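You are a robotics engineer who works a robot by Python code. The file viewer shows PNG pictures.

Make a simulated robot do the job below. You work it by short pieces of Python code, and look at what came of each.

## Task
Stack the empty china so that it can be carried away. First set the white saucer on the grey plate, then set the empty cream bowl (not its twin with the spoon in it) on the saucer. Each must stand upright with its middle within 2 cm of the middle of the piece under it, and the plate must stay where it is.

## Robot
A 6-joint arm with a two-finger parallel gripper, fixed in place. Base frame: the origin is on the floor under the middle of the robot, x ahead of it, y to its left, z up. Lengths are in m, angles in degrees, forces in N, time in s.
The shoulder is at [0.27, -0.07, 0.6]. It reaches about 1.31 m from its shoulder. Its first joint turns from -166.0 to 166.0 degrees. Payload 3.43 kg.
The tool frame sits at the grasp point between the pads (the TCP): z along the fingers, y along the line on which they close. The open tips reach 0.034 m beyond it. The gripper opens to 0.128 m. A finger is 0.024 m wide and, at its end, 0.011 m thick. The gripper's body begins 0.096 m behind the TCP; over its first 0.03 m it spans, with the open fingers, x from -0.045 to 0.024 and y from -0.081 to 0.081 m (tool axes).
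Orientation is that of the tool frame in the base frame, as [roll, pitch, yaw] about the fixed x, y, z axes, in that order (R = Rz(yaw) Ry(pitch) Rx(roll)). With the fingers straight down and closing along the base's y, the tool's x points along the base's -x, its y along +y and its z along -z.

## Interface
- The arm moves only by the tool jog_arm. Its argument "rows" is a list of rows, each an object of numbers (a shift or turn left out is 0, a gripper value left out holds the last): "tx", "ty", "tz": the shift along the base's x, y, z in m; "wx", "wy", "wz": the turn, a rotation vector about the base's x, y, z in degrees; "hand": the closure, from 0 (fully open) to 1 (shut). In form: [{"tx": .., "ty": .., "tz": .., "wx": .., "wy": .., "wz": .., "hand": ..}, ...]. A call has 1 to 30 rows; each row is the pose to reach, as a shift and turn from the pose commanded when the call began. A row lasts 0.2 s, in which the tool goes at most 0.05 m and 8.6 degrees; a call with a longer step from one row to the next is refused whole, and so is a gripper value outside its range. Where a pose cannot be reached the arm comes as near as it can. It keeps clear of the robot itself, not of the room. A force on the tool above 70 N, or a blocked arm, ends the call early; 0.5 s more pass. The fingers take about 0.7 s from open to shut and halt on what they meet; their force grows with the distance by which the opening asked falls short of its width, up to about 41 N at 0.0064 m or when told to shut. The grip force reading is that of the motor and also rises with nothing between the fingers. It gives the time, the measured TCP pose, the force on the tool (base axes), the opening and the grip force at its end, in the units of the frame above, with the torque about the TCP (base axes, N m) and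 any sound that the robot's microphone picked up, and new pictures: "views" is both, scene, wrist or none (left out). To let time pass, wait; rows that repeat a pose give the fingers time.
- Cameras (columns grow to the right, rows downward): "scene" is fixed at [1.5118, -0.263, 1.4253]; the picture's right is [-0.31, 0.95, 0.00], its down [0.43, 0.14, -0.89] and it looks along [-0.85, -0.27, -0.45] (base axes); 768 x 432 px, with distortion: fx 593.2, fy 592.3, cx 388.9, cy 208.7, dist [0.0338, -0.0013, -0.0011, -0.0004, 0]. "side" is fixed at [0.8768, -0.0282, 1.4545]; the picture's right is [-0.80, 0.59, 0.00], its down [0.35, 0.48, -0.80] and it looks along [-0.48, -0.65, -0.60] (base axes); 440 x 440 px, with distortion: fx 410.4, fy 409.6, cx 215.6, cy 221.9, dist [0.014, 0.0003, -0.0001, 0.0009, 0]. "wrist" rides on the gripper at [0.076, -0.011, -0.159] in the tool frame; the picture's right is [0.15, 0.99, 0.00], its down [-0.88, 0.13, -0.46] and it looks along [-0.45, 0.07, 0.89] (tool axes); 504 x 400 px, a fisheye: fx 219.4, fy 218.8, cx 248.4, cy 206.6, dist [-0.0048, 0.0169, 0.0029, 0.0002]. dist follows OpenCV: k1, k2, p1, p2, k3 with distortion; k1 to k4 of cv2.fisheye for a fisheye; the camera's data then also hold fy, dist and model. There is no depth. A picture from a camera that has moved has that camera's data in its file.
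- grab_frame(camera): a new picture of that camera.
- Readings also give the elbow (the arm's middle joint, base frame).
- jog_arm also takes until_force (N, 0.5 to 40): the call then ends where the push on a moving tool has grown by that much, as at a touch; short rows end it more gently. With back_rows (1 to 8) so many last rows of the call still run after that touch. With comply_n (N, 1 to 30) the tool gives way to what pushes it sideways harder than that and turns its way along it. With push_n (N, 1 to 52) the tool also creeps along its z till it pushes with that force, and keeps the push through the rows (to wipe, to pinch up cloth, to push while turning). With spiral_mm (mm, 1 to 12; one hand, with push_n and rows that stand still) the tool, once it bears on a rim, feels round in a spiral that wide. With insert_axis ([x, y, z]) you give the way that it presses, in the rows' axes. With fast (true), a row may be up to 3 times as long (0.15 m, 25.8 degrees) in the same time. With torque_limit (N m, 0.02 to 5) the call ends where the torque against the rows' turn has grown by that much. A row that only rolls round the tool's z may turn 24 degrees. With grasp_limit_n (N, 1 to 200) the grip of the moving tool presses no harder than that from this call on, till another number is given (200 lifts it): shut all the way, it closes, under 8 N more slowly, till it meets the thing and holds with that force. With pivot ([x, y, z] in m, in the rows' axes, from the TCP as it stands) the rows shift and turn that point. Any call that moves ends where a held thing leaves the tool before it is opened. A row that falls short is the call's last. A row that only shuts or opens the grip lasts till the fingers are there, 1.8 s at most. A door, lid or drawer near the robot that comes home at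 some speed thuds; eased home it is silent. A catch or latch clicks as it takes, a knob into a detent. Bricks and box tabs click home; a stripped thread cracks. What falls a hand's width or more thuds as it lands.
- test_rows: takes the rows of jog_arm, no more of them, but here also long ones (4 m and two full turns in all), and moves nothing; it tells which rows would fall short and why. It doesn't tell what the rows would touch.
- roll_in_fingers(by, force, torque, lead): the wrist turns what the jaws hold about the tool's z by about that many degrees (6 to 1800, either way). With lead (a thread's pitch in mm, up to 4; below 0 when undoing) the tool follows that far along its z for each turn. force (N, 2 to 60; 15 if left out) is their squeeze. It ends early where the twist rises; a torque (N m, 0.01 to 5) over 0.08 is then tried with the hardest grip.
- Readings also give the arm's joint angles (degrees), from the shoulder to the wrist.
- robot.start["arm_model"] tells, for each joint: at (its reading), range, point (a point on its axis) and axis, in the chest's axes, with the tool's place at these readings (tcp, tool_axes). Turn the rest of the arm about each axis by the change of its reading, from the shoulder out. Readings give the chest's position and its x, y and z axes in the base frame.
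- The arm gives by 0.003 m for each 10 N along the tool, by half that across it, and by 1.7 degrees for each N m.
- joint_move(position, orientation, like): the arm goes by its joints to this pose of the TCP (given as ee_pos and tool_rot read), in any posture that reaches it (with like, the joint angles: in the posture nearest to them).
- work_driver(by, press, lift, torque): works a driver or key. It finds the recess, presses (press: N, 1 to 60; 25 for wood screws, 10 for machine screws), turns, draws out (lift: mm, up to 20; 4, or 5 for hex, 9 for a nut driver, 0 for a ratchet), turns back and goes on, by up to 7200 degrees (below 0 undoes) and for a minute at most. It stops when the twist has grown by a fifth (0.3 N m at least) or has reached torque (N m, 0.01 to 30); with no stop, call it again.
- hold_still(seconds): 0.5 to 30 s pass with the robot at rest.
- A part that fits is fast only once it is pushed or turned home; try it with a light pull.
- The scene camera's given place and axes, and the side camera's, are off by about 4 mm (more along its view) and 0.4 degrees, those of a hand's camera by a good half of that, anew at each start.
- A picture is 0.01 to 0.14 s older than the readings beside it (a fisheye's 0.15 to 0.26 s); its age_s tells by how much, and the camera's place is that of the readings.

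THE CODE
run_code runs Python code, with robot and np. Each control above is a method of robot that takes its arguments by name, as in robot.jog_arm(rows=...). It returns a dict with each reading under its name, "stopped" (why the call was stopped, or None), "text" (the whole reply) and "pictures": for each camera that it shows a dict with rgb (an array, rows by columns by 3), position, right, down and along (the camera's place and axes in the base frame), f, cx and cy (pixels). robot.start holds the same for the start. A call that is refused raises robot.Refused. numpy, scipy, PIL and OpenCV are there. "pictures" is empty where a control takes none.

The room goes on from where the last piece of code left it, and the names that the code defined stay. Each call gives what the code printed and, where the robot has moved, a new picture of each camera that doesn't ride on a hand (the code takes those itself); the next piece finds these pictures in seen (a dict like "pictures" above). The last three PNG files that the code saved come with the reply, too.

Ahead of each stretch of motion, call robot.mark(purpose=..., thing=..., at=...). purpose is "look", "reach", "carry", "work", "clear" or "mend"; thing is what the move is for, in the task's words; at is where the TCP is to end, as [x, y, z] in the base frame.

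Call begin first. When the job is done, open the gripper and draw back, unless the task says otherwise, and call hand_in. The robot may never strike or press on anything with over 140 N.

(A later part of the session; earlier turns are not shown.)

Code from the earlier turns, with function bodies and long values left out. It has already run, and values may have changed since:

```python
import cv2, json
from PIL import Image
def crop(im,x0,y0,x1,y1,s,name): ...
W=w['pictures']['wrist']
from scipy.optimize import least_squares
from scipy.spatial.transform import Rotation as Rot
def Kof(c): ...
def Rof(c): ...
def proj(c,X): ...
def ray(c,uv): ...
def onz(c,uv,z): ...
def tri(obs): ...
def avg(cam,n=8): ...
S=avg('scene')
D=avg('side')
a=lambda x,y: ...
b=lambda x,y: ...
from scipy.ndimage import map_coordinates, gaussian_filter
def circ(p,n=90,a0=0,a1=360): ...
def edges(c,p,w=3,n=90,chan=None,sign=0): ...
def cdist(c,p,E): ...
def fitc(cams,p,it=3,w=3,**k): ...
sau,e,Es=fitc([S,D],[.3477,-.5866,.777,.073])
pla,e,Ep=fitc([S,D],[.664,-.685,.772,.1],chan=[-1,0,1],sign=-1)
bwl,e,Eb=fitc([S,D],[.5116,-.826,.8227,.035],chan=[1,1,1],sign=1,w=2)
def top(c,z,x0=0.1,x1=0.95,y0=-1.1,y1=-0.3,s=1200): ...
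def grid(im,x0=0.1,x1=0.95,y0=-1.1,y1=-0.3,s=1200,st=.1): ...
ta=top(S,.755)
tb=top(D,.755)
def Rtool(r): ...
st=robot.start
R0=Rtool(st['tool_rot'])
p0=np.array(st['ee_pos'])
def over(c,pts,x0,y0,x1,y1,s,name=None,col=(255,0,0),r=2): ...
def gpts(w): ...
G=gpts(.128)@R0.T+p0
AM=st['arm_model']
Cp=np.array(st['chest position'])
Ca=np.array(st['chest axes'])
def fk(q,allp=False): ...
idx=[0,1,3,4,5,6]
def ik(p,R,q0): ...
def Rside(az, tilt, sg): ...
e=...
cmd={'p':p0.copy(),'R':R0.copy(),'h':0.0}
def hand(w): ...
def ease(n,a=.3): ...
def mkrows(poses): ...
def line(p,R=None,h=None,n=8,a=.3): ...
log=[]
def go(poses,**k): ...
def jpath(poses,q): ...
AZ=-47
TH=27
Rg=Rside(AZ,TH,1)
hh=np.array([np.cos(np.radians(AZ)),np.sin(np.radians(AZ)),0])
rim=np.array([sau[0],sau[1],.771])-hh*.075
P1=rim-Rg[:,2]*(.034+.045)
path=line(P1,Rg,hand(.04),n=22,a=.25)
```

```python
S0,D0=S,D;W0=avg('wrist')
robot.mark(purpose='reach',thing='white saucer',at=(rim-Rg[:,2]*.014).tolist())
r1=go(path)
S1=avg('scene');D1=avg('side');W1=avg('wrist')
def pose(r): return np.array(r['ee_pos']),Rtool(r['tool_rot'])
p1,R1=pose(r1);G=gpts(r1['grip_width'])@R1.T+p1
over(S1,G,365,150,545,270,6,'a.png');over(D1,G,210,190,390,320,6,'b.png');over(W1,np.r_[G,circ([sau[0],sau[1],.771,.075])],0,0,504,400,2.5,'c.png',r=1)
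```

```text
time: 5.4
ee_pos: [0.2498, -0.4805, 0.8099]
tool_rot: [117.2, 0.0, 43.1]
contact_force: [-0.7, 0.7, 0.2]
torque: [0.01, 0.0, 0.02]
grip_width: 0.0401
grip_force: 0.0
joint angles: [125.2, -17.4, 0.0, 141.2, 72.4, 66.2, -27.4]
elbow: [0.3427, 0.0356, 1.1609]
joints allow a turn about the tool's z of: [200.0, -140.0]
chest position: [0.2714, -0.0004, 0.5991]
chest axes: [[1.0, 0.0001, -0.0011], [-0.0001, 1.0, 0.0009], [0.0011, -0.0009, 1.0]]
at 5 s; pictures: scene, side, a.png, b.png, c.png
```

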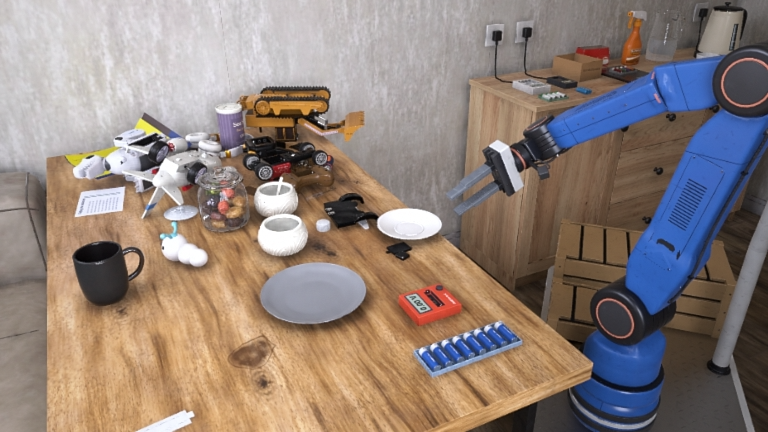

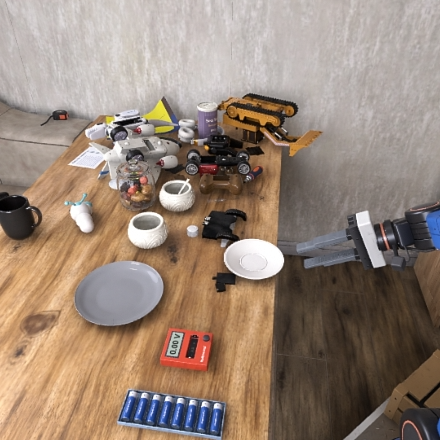

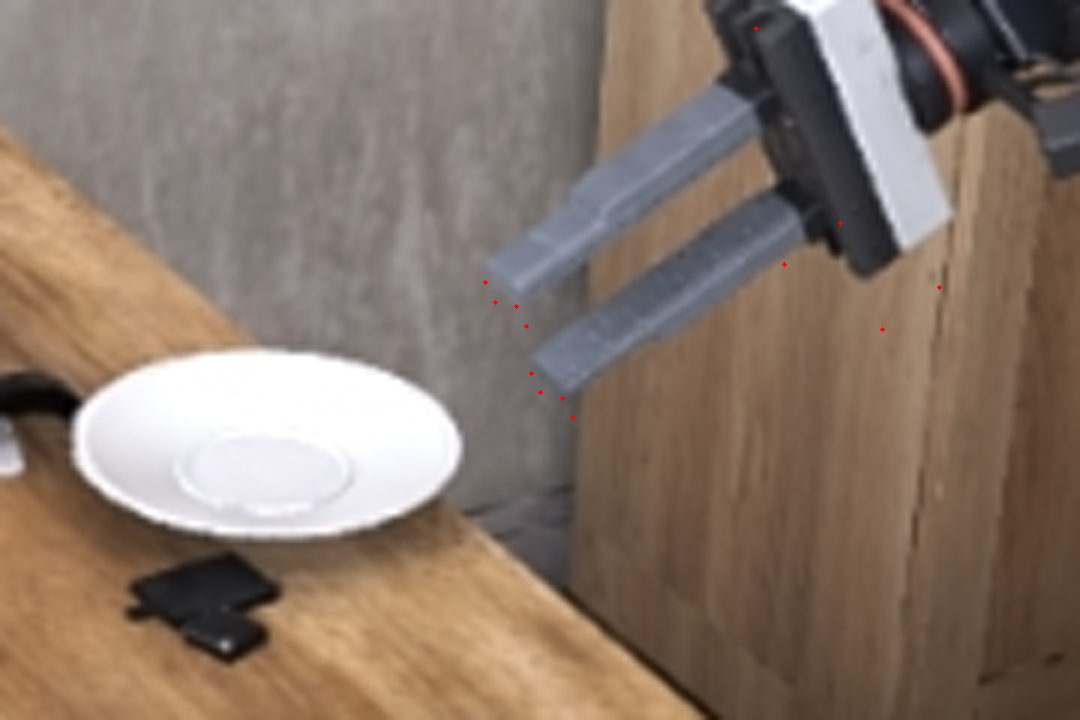

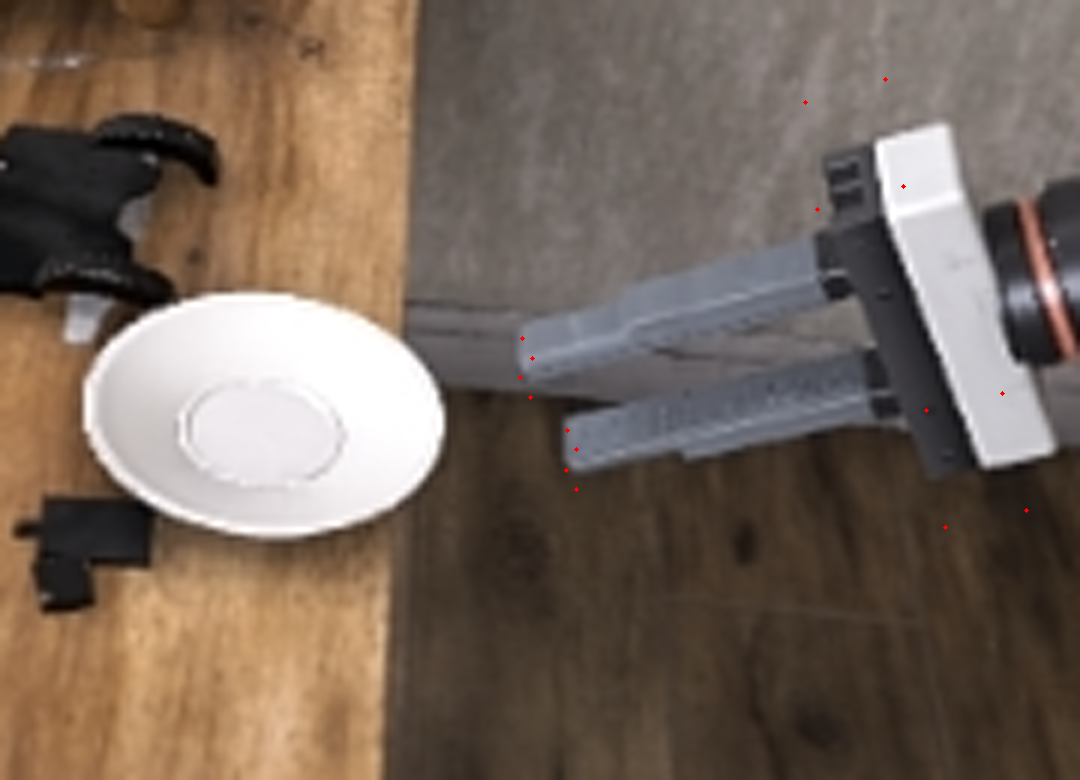

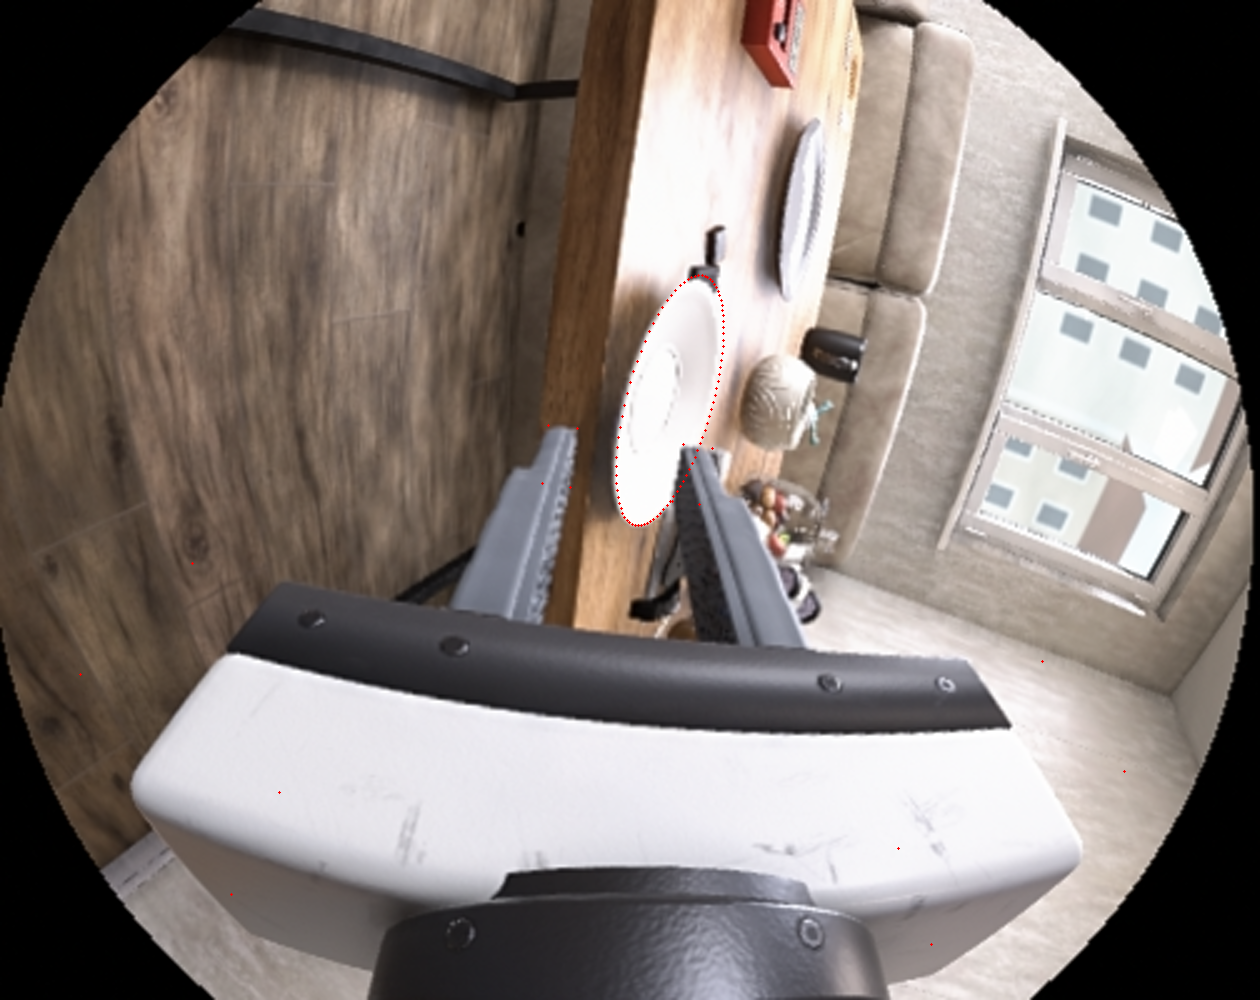

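```python
def adj(c,x):
    c=dict(c);R=Rof(c)@Rot.from_rotvec(x[3:]).as_matrix().T
    c['position']=c['position']+x[:3];c['right'],c['down'],c['along']=R;return c
tips=[(0,p0+R0@[0,-.0695,.034],(0,-4.0)),(0,p0+R0@[0,.0695,.034],(.5,-4.2)),(1,p0+R0@[0,-.0695,.034],(.3,-3.2)),(1,p0+R0@[0,.0695,.034],(.4,-3.3)),
      (0,p1+R1@[0,.025,.034],(.2,-3.7)),(0,p1+R1@[0,-.025,.034],(.1,-3.4)),(1,p1+R1@[0,.025,.034],(-.3,-2.6)),(1,p1+R1@[0,-.025,.034],(-.3,-2.8))]
tips=[(k,X,proj([S0,D0][k],X)[0]+d) for k,X,d in tips]
Ew,sw=edges(W1,[sau[0],sau[1],.771,.075],2.5)
m=(sw>1)&~((Ew[:,0]>262)&(Ew[:,1]>174));Ew=Ew[m]
def res(x):
    cs=[adj(S0,x[:6]),adj(D0,x[6:12])];w=adj(W1,x[12:18]);r=[]
    for k,X,uv in tips:r.append((proj(cs[k],X)[0]-uv)/.4)
    for c,E in zip(cs,Es):r.append(cdist(c,x[18:22],E)/1.5)
    for c,E in zip(cs,Ep):r.append(cdist(c,x[22:26],E)/2.5)
    for c,E in zip(cs,Eb):r.append(cdist(c,x[26:30],E)/3)
    r.append(cdist(w,x[18:22],Ew)/2)
    r.append(x[:18]/np.r_[[.004]*3,[.006]*3,[.004]*3,[.006]*3,[.0015]*3,[.003]*3])
    return np.concatenate(r)
x0=np.r_[np.zeros(18),sau,pla,bwl]
r=least_squares(res,x0,x_scale=.001,loss='soft_l1');X=r.x
print(X[:6],X[6:12],X[12:18]);sau2,pla2,bwl2=X[18:22],X[22:26],X[26:30];print(sau2,pla2,bwl2);print(r.fun[:16]*.4)
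cS,cD=X[:6],X[6:12];Sa=adj(S0,cS);Da=adj(D0,cD);Wa=adj(W1,X[12:18])
for (x,y) in [(.47,-.55),(.8,-.78),(.85,-.6),(.7,-.88),(.75,-.53)]:
    A=top(Sa,.75,x-.04,x+.04,y-.04,y+.04,1000).mean(2).astype(np.float32);B=top(Da,.75,x-.06,x+.06,y-.06,y+.06,1000).mean(2).astype(np.float32)
    m=cv2.matchTemplate(B,A,cv2.TM_CCOEFF_NORMED);j,i=np.unravel_index(m.argmax(),m.shape)
    print(x,y,m.max(),i-20,20-j,tri([(Sa,proj(Sa,[x,y,.75])[0]),(Da,proj(Da,[x+(i-20)/1000,y+(20-j)/1000,.75])[0])]))
well=tri([(Sa,a(896,343)),(Da,b(967,511))]);print('well',well)
ww=[sau2[0],sau2[1],well[0][2]+.001,.034]
pts=np.r_[circ(sau2),circ(pla2,40),circ(bwl2,20),circ(ww,30)]
im=over(Wa,pts,225,30,355,220,8,r=1);Image.fromarray(np.rot90(im)).save('a.png')
im=over(Wa,[],225,30,355,220,8,r=1);Image.fromarray(np.rot90((255*(im/255.)**2.5).astype(np.uint8))).save('b.png')
over(Da,pts,60,190,300,340,6,'c.png',r=1)
```

```text
[-0.0021 -0.0005 -0.0022  0.0037 -0.0049  0.0008] [-0.0023  0.0001 -0.0006  0.0031 -0.0061 -0.0004] [-0.0003  0.0004 -0.0003  0.0014  0.0005 -0.0001]
[ 0.3469 -0.5878  0.7696  0.075 ] [ 0.6639 -0.6851  0.7699  0.1001] [ 0.5127 -0.8252  0.8122  0.0343]
[ 0.2732 -0.0993 -0.0784  0.2133 -0.1655  0.0214 -0.118   0.0608 -0.2133 -0.0175 -0.1422 -0.2614  0.2917  0.016   0.3396  0.2024]
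0.47 -0.55 0.9605401 0 0 (array([ 0.47, -0.55,  0.75]), [array([0., 0.]), array([0., 0.])])
0.8 -0.78 0.98694 2 1 (array([ 0.802 , -0.7783,  0.7514]), [array([0.17, 0.25]), array([-0.04, -0.23])])
0.85 -0.6 0.9622935 1 1 (array([ 0.8509, -0.5992,  0.7505]), [array([0.19, 0.25]), array([-0.04, -0.26])])
0.7 -0.88 0.99370587 1 0 (array([ 0.7012, -0.8791,  0.7509]), [array([0.03, 0.04]), array([-0.01, -0.04])])
0.75 -0.53 0.97843665 0 0 (array([ 0.75, -0.53,  0.75]), [array([ 0., -0.]), array([-0.,  0.])])
well (array([ 0.3468, -0.5875,  0.755 ]), [array([0.04, 0.05]), array([-0.01, -0.06])])
at 5 s; pictures: a.png, b.png, c.png
```

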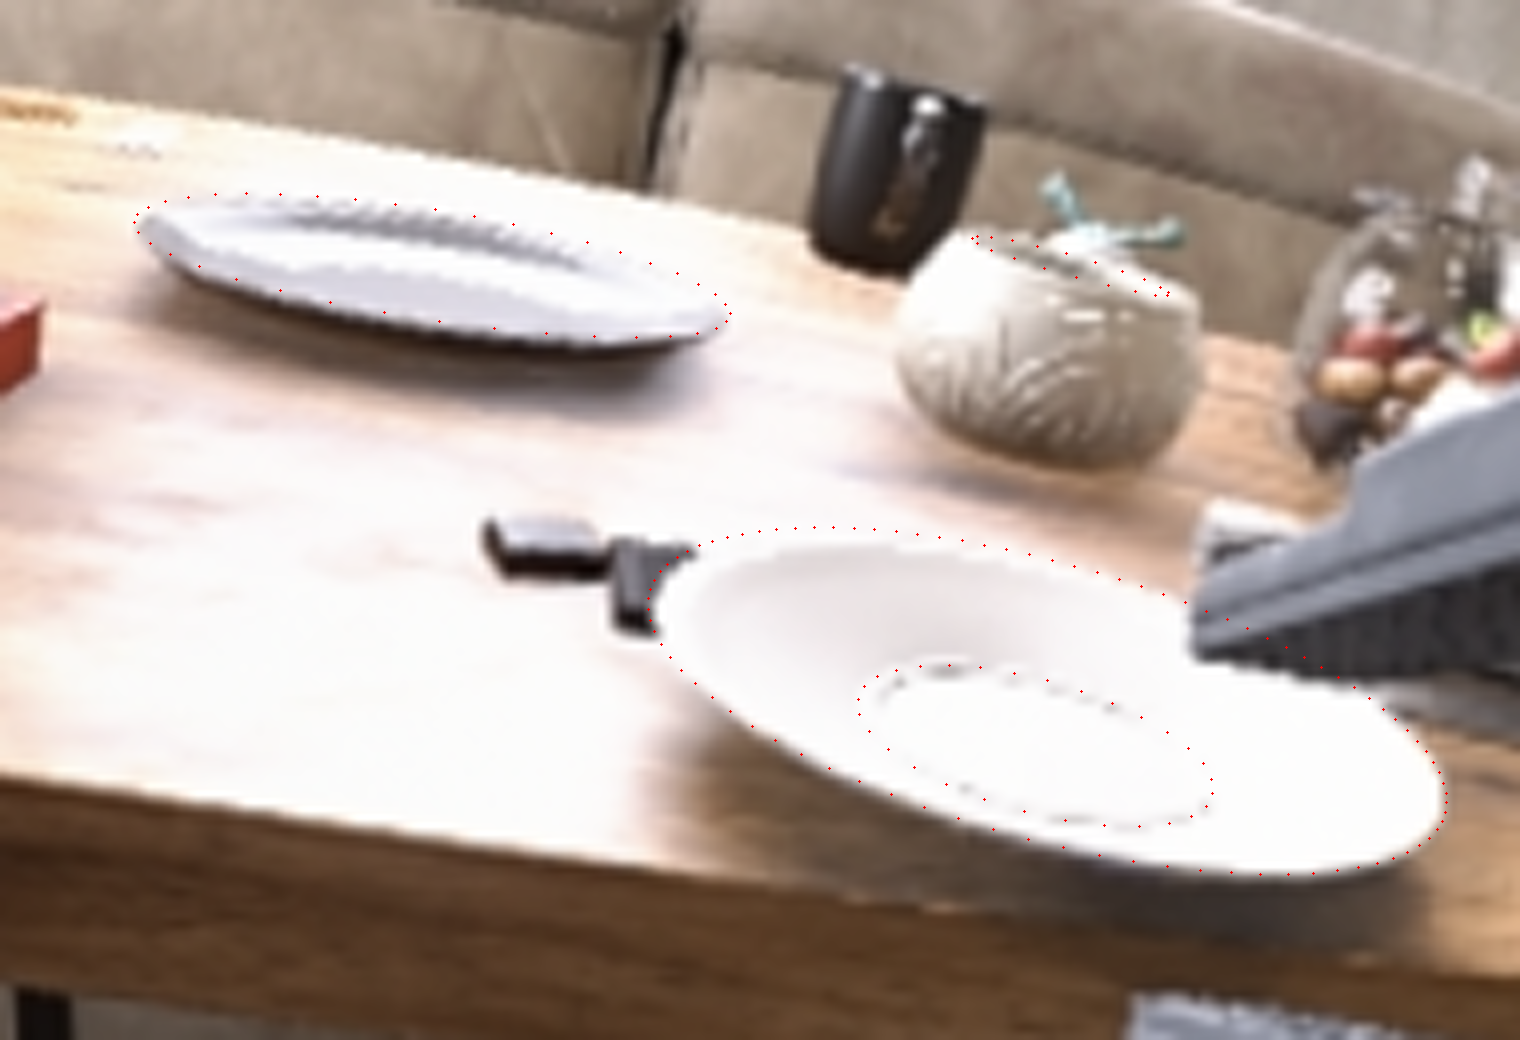

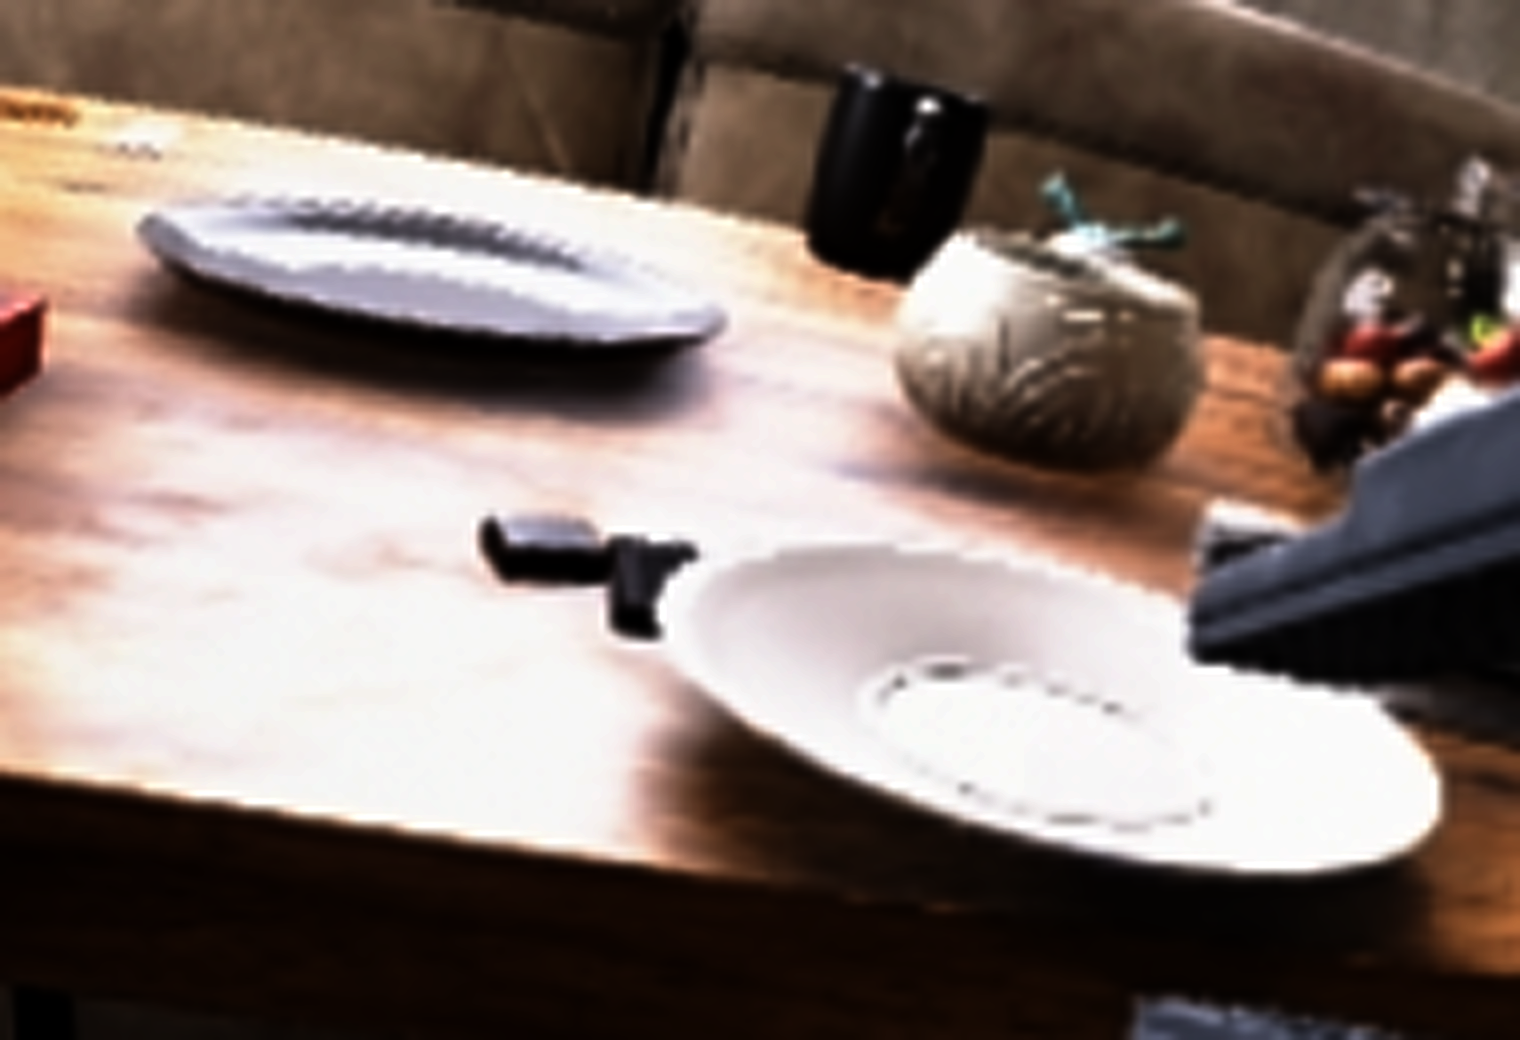

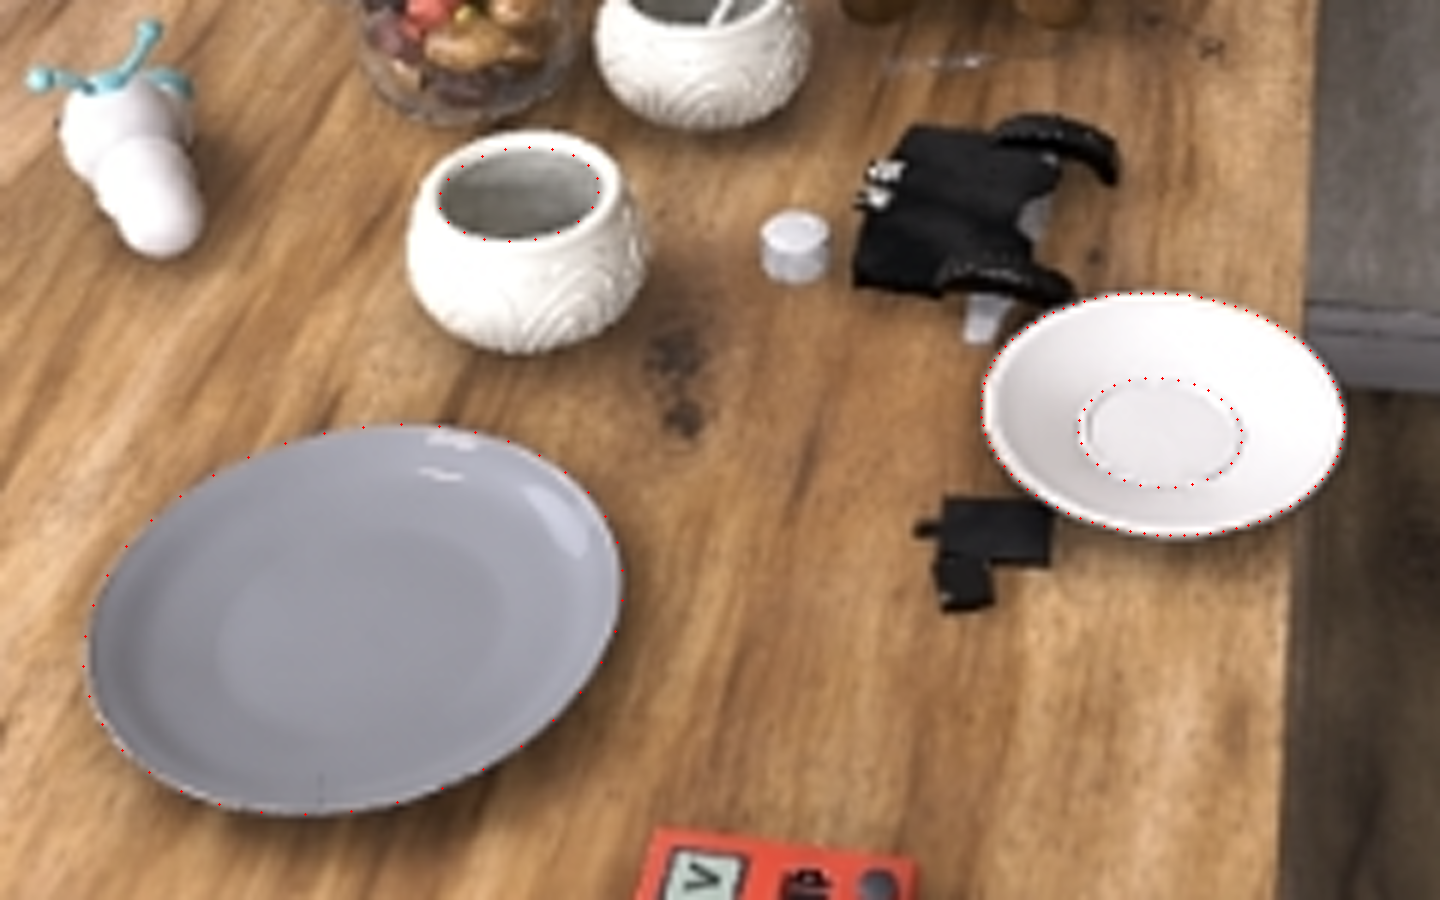

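```python
cc=lambda x,y:np.array([60+(x+.5)/6-.5,190+(y+.5)/6-.5])
e=onz(Da,[cc(1317,20),cc(1305,300),cc(1290,600),cc(1279,880)],.75);print(e,(sau2[:3]-e)@hh)
wr=lambda x,y:np.array([225+(1039-y+.5)/8-.5,30+(x+.5)/8-.5])
e=onz(Wa,[wr(20,779),wr(300,820),wr(580,860),wr(920,906),wr(1450,972)],.75);print(e,(sau2[:3]-e)@hh)
def enh(im,lo,hi): return np.clip((im.astype(float)-lo)/(hi-lo)*255,0,255).astype(np.uint8)
ims=[]
for c in(Sa,Da):
    row=[]
    for z in(.754,.758,.762):
        t=top(c,z,pla2[0]-.11,pla2[0]+.11,pla2[1]-.11,pla2[1]+.11,2000)[:440,:440];g=t.mean(2);m=g[200:240,200:240].mean();t=np.dstack([enh(g,m-18,m+18)]*3)
        for a_ in np.radians(np.arange(0,360,15)):cv2.circle(t,(int(220+106*np.cos(a_)),int(220+106*np.sin(a_))),1,(255,0,0),-1)
        row.append(t)
    ims.append(np.hstack(row))
Image.fromarray(np.vstack(ims)).save('a.png')
```

```text
[[ 0.0681 -0.786   0.75  ]
 [ 0.2332 -0.6199  0.75  ]
 [ 0.3653 -0.4883  0.75  ]
 [ 0.4595 -0.3932  0.75  ]] [0.0453 0.0541 0.0602 0.0656]
[[ 0.4225 -0.4278  0.75  ]
 [ 0.3921 -0.4586  0.75  ]
 [ 0.3623 -0.4884  0.75  ]
 [ 0.3255 -0.5251  0.75  ]
 [ 0.2596 -0.5903  0.75  ]] [0.0655 0.0637 0.0622 0.0606 0.0578]
at 5 s; pictures: a.png
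```

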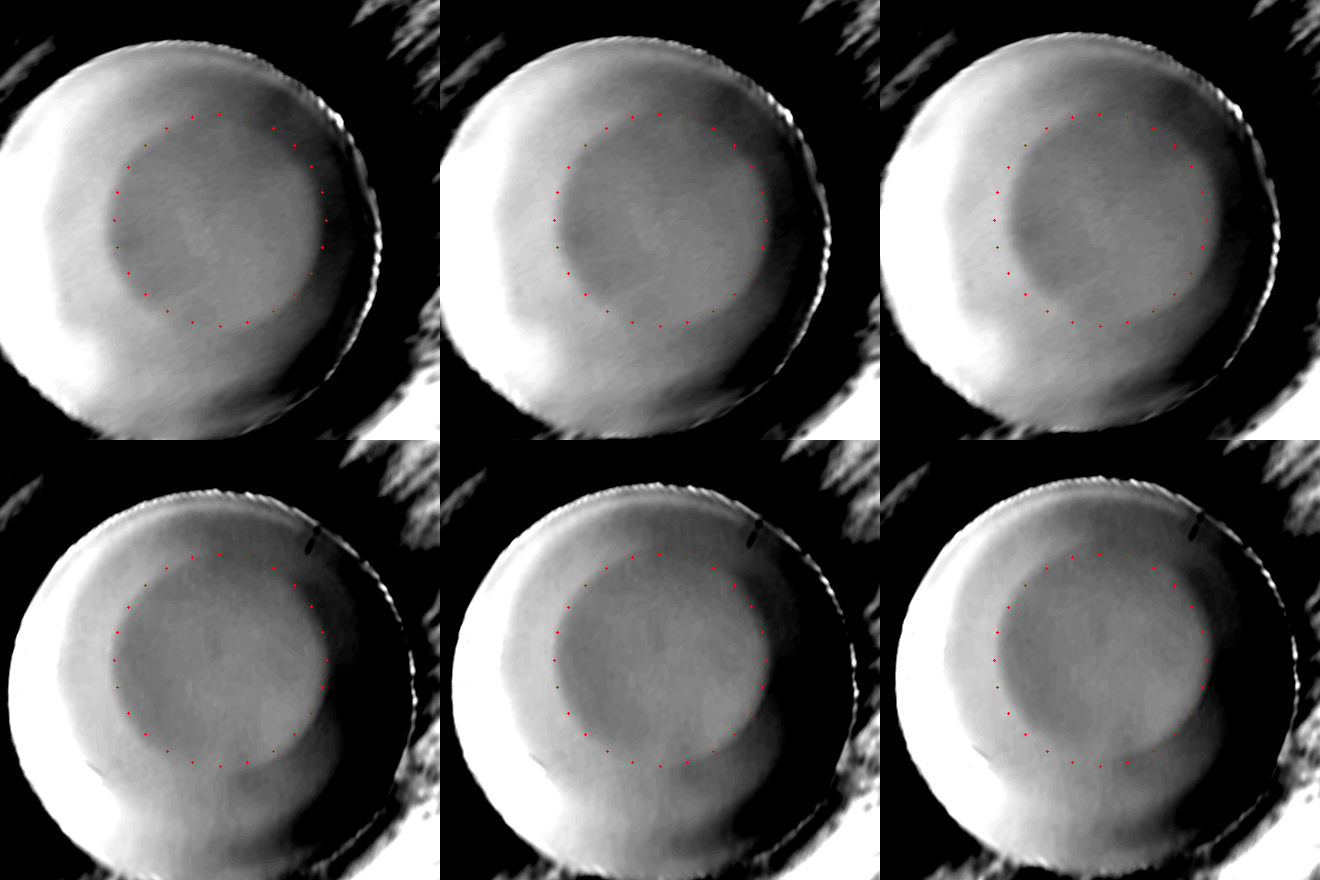

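```python
def sync(r): cmd['p'],cmd['R']=pose(r)
sync(r1)
rim=np.array([sau2[0],sau2[1],.7700])-hh*.0745
Pg=rim-Rg[:,2]*(.034-.0185)
robot.mark(purpose='reach',thing='white saucer',at=Pg.tolist())
r2=go(line(Pg,Rg,hand(.022),n=7,a=.4))
S2=adj(avg('scene'),cS);D2=adj(avg('side'),cD);W2=adj(avg('wrist'),X[12:18])
p2,R2=pose(r2);G=np.r_[gpts(r2['grip_width'])[:8]@R2.T+p2,circ(sau2,40)];print(Pg)
over(S2,G,365,180,485,260,9,'a.png');over(D2,G,210,215,330,300,9,'b.png');Image.fromarray(np.rot90(over(W2,G,200,80,340,260,7,r=1))).save('c.png')
```

```text
time: 7.1
ee_pos: [0.2856, -0.5234, 0.7757]
tool_rot: [117.1, -0.1, 43.1]
contact_force: [0.0, -0.4, 0.1]
torque: [0.01, -0.02, -0.01]
grip_width: 0.0231
grip_force: 0.1
joint angles: [115.6, -12.8, 0.0, 142.4, 80.1, 57.5, -31.4]
elbow: [0.308, 0.0028, 1.1701]
joints allow a turn about the tool's z of: [200.0, -140.0]
chest position: [0.2713, -0.0006, 0.5991]
chest axes: [[1.0, 0.0, -0.001], [0.0, 1.0, 0.0011], [0.001, -0.0011, 1.0]]
[ 0.2867 -0.5233  0.777 ]
at 7 s; pictures: scene, side, a.png, b.png, c.png
```

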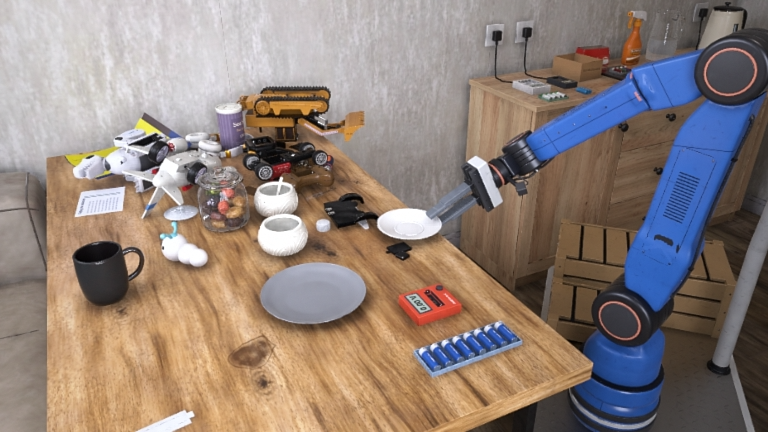

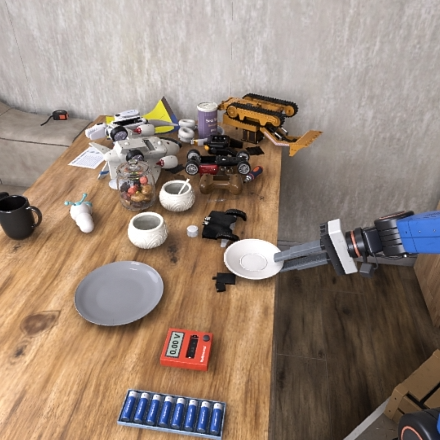

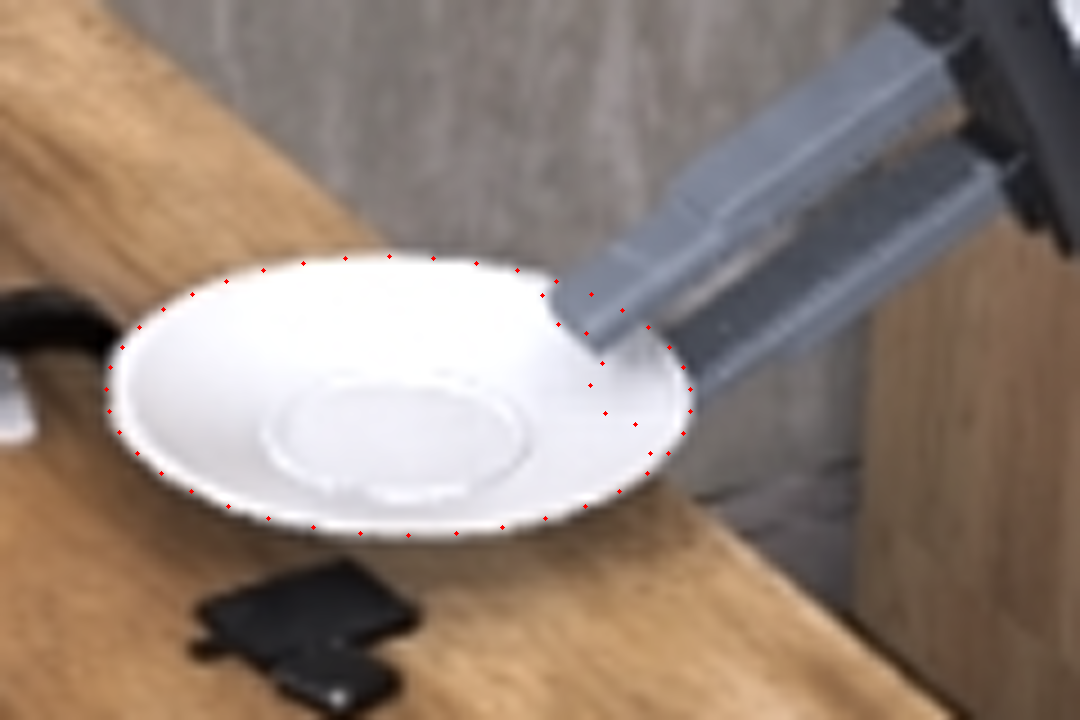

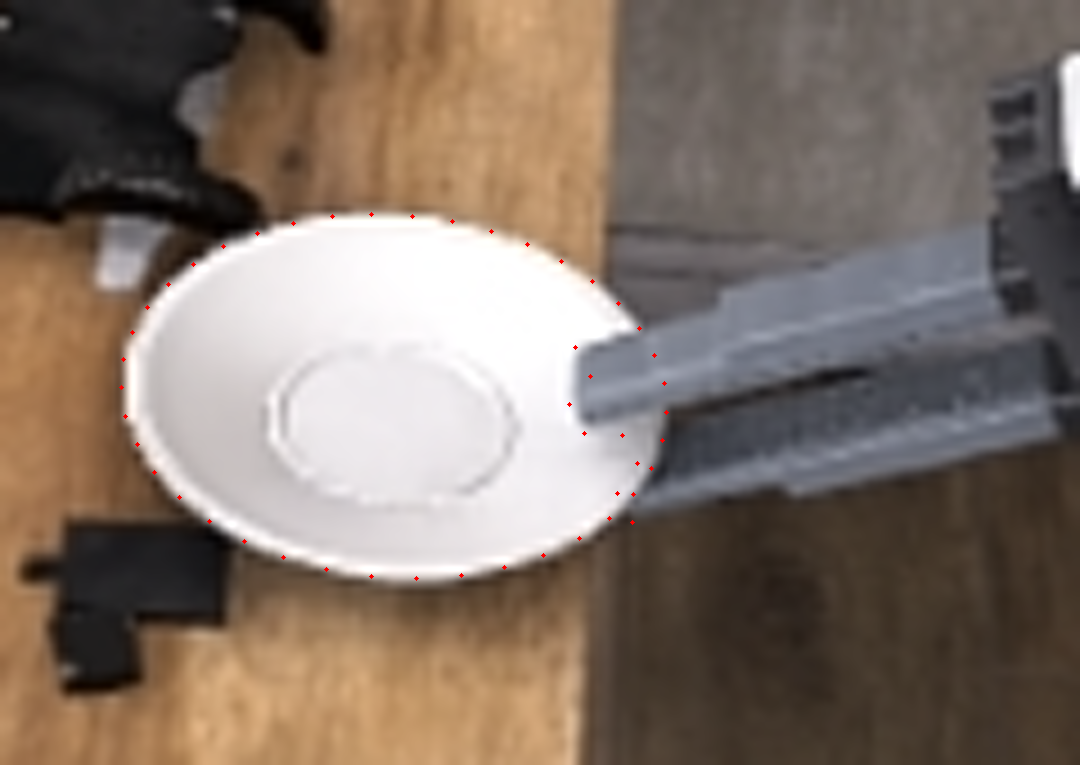

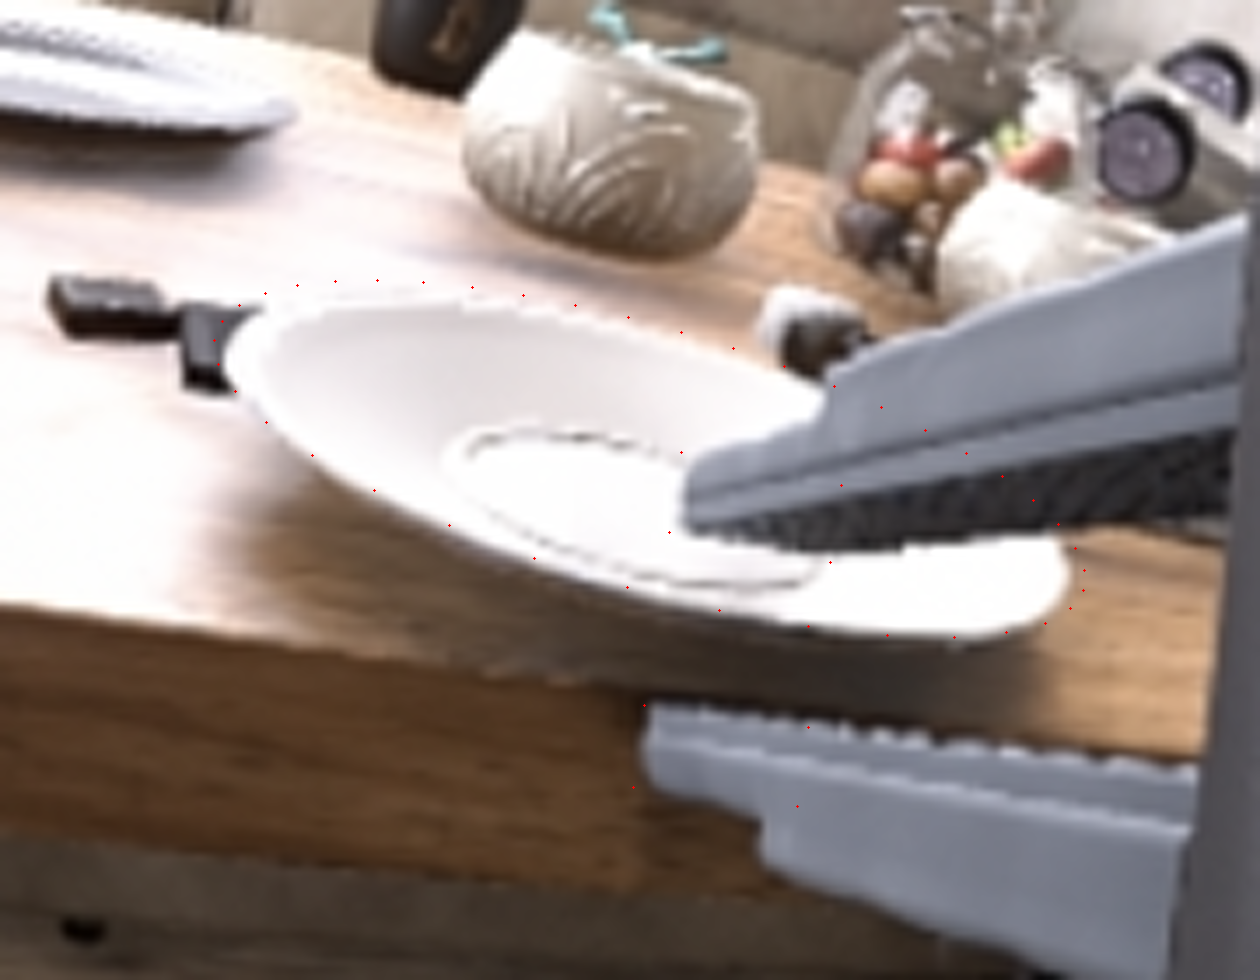

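```python
sync(r2)
Pc=p2+hh*.001+[0,0,.0008]
robot.mark(purpose='reach',thing='white saucer',at=Pc.tolist())
r3=go([(Pc,R2,hand(.014)),(Pc,R2,hand(.007)),(Pc,R2,1.0)])
def look(r,pts=[],box=((365,180,485,260),(210,215,330,300)),s=9):
    Sx=adj(avg('scene'),cS);Dx=adj(avg('side'),cD);Wx=adj(avg('wrist'),X[12:18])
    over(Sx,pts,*box[0],s,'a.png');over(Dx,pts,*box[1],s,'b.png');Image.fromarray(np.rot90(over(Wx,pts,200,80,340,260,7,r=1))).save('c.png')
    return Sx,Dx,Wx
S3,D3,W3=look(r3,circ(sau2,40))
```

```text
time: 8.1
ee_pos: [0.2868, -0.5243, 0.7787]
tool_rot: [116.3, -0.1, 43.2]
contact_force: [0.1, -1.2, 5.8]
mean force: [0.49, -1.01, 4.63]
torque: [-0.61, -0.43, -0.07]
grip_width: 0.0024
grip_force: 40.9
joint angles: [115.6, -12.8, 0.0, 142.5, 81.2, 57.8, -32.2]
elbow: [0.308, 0.0028, 1.1701]
joints allow a turn about the tool's z of: [200.0, -140.0]
chest position: [0.2713, -0.0005, 0.5991]
chest axes: [[1.0, 0.0, -0.001], [0.0, 1.0, 0.0009], [0.001, -0.0009, 1.0]]
at 8 s; pictures: scene, side, a.png, b.png, c.png
```

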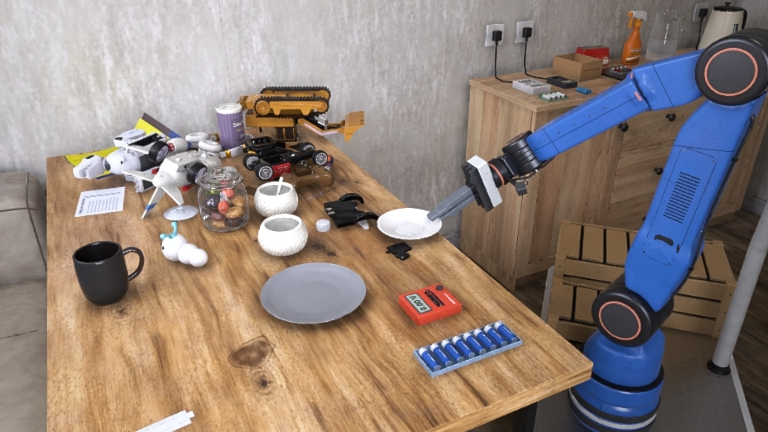

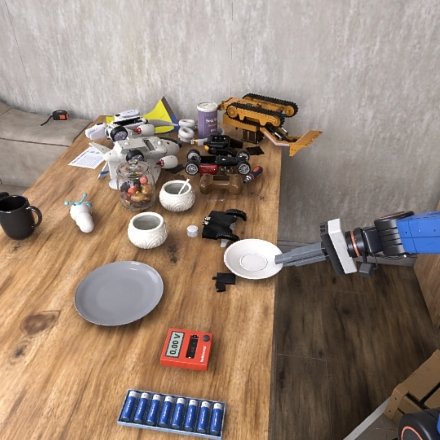

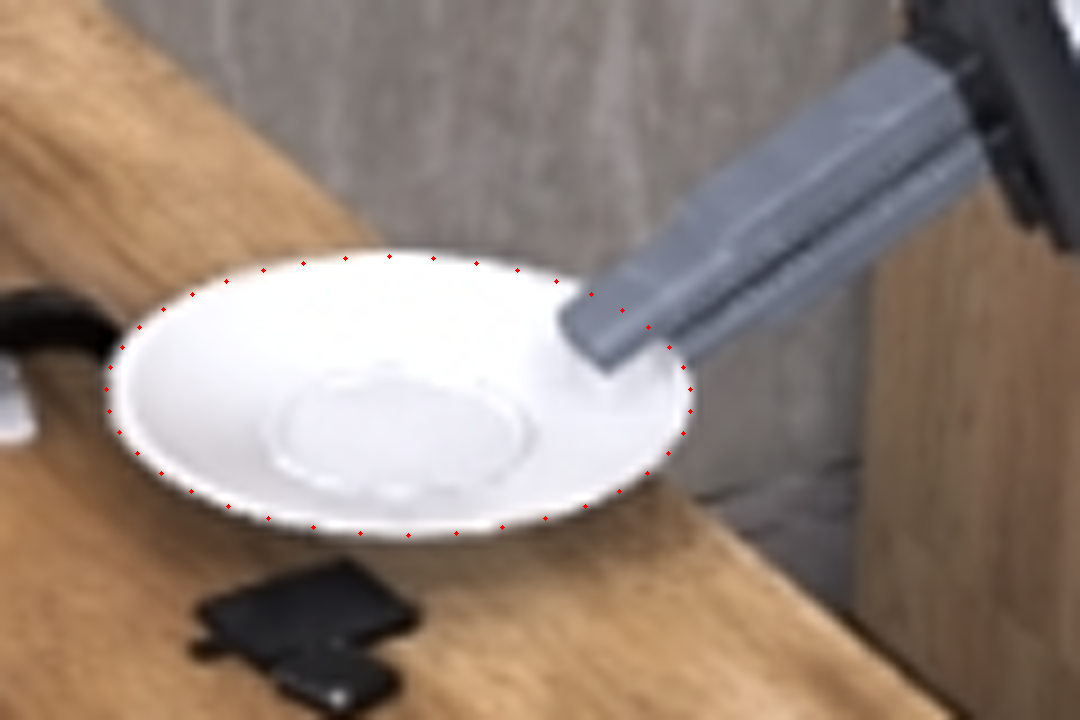

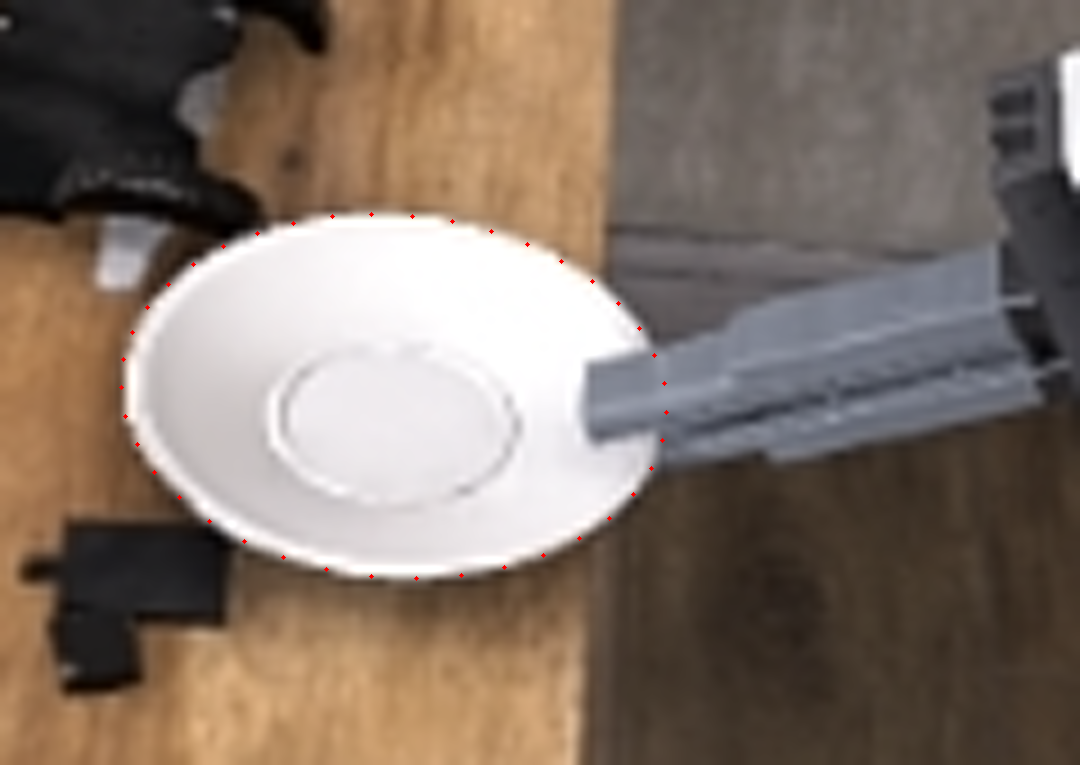

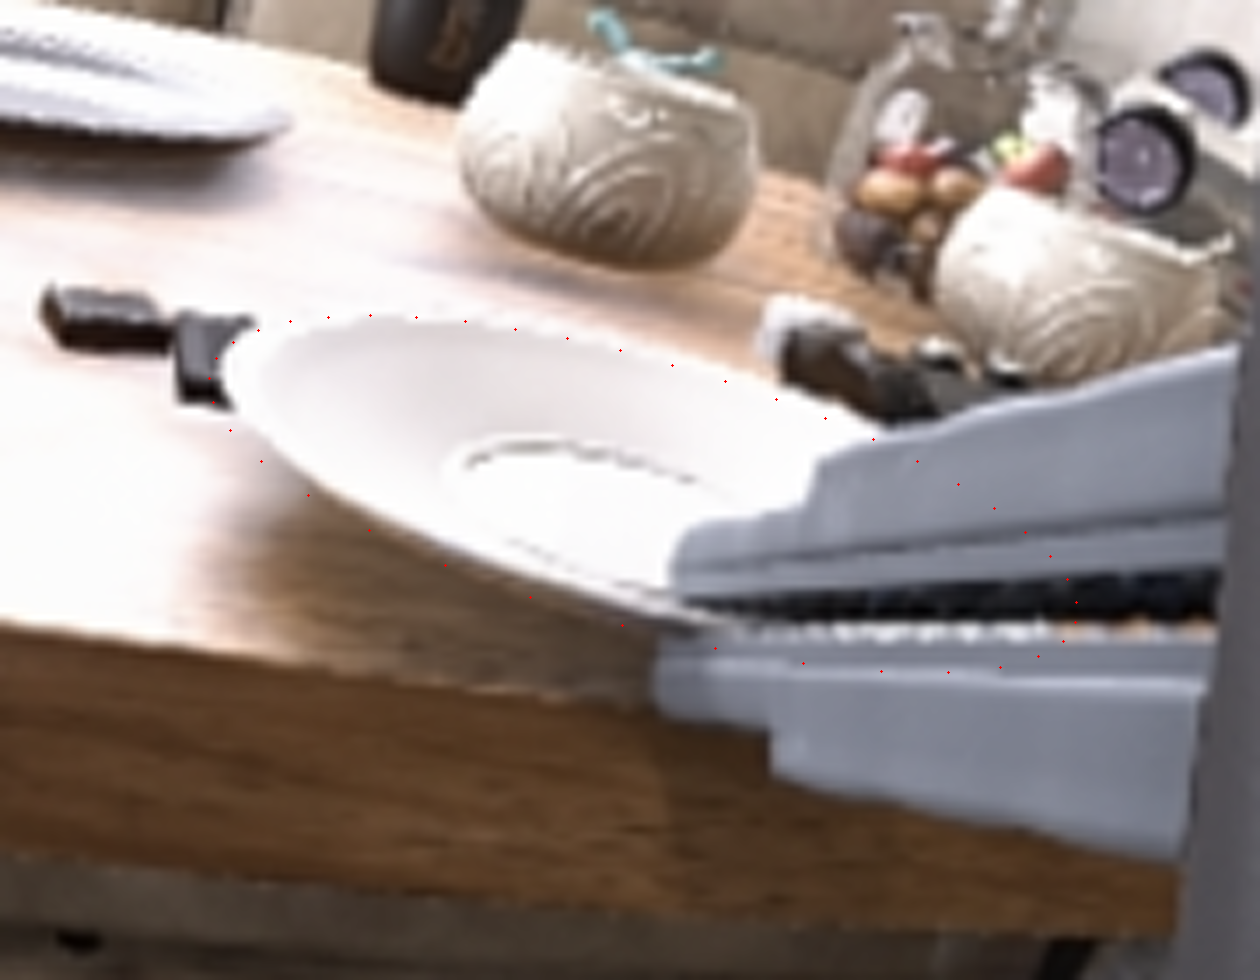

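```python
Pend=np.array([pla2[0],pla2[1],.79])-hh*.088
robot.mark(purpose='carry',thing='white saucer',at=Pend.tolist())
r4=go(line(cmd['p']+[.008,-.006,.05],n=6,a=.5))
S4,D4,W4=look(r4,[],box=((365,160,485,250),(210,195,330,290)))
```

```text
time: 9.5
ee_pos: [0.2952, -0.5294, 0.8246]
tool_rot: [116.8, -0.2, 43.1]
contact_force: [0.2, 0.6, -1.0]
torque: [0.11, 0.14, 0.03]
grip_width: 0.0023
grip_force: 41.0
joint angles: [113.8, -15.9, 0.0, 138.2, 76.9, 57.5, -22.8]
elbow: [0.3151, 0.0342, 1.1605]
joints allow a turn about the tool's z of: [190.0, -150.0]
chest position: [0.2713, -0.0005, 0.5991]
chest axes: [[1.0, 0.0, -0.0011], [0.0, 1.0, 0.001], [0.0011, -0.001, 1.0]]
at 10 s; pictures: scene, side, a.png, b.png, c.png
```

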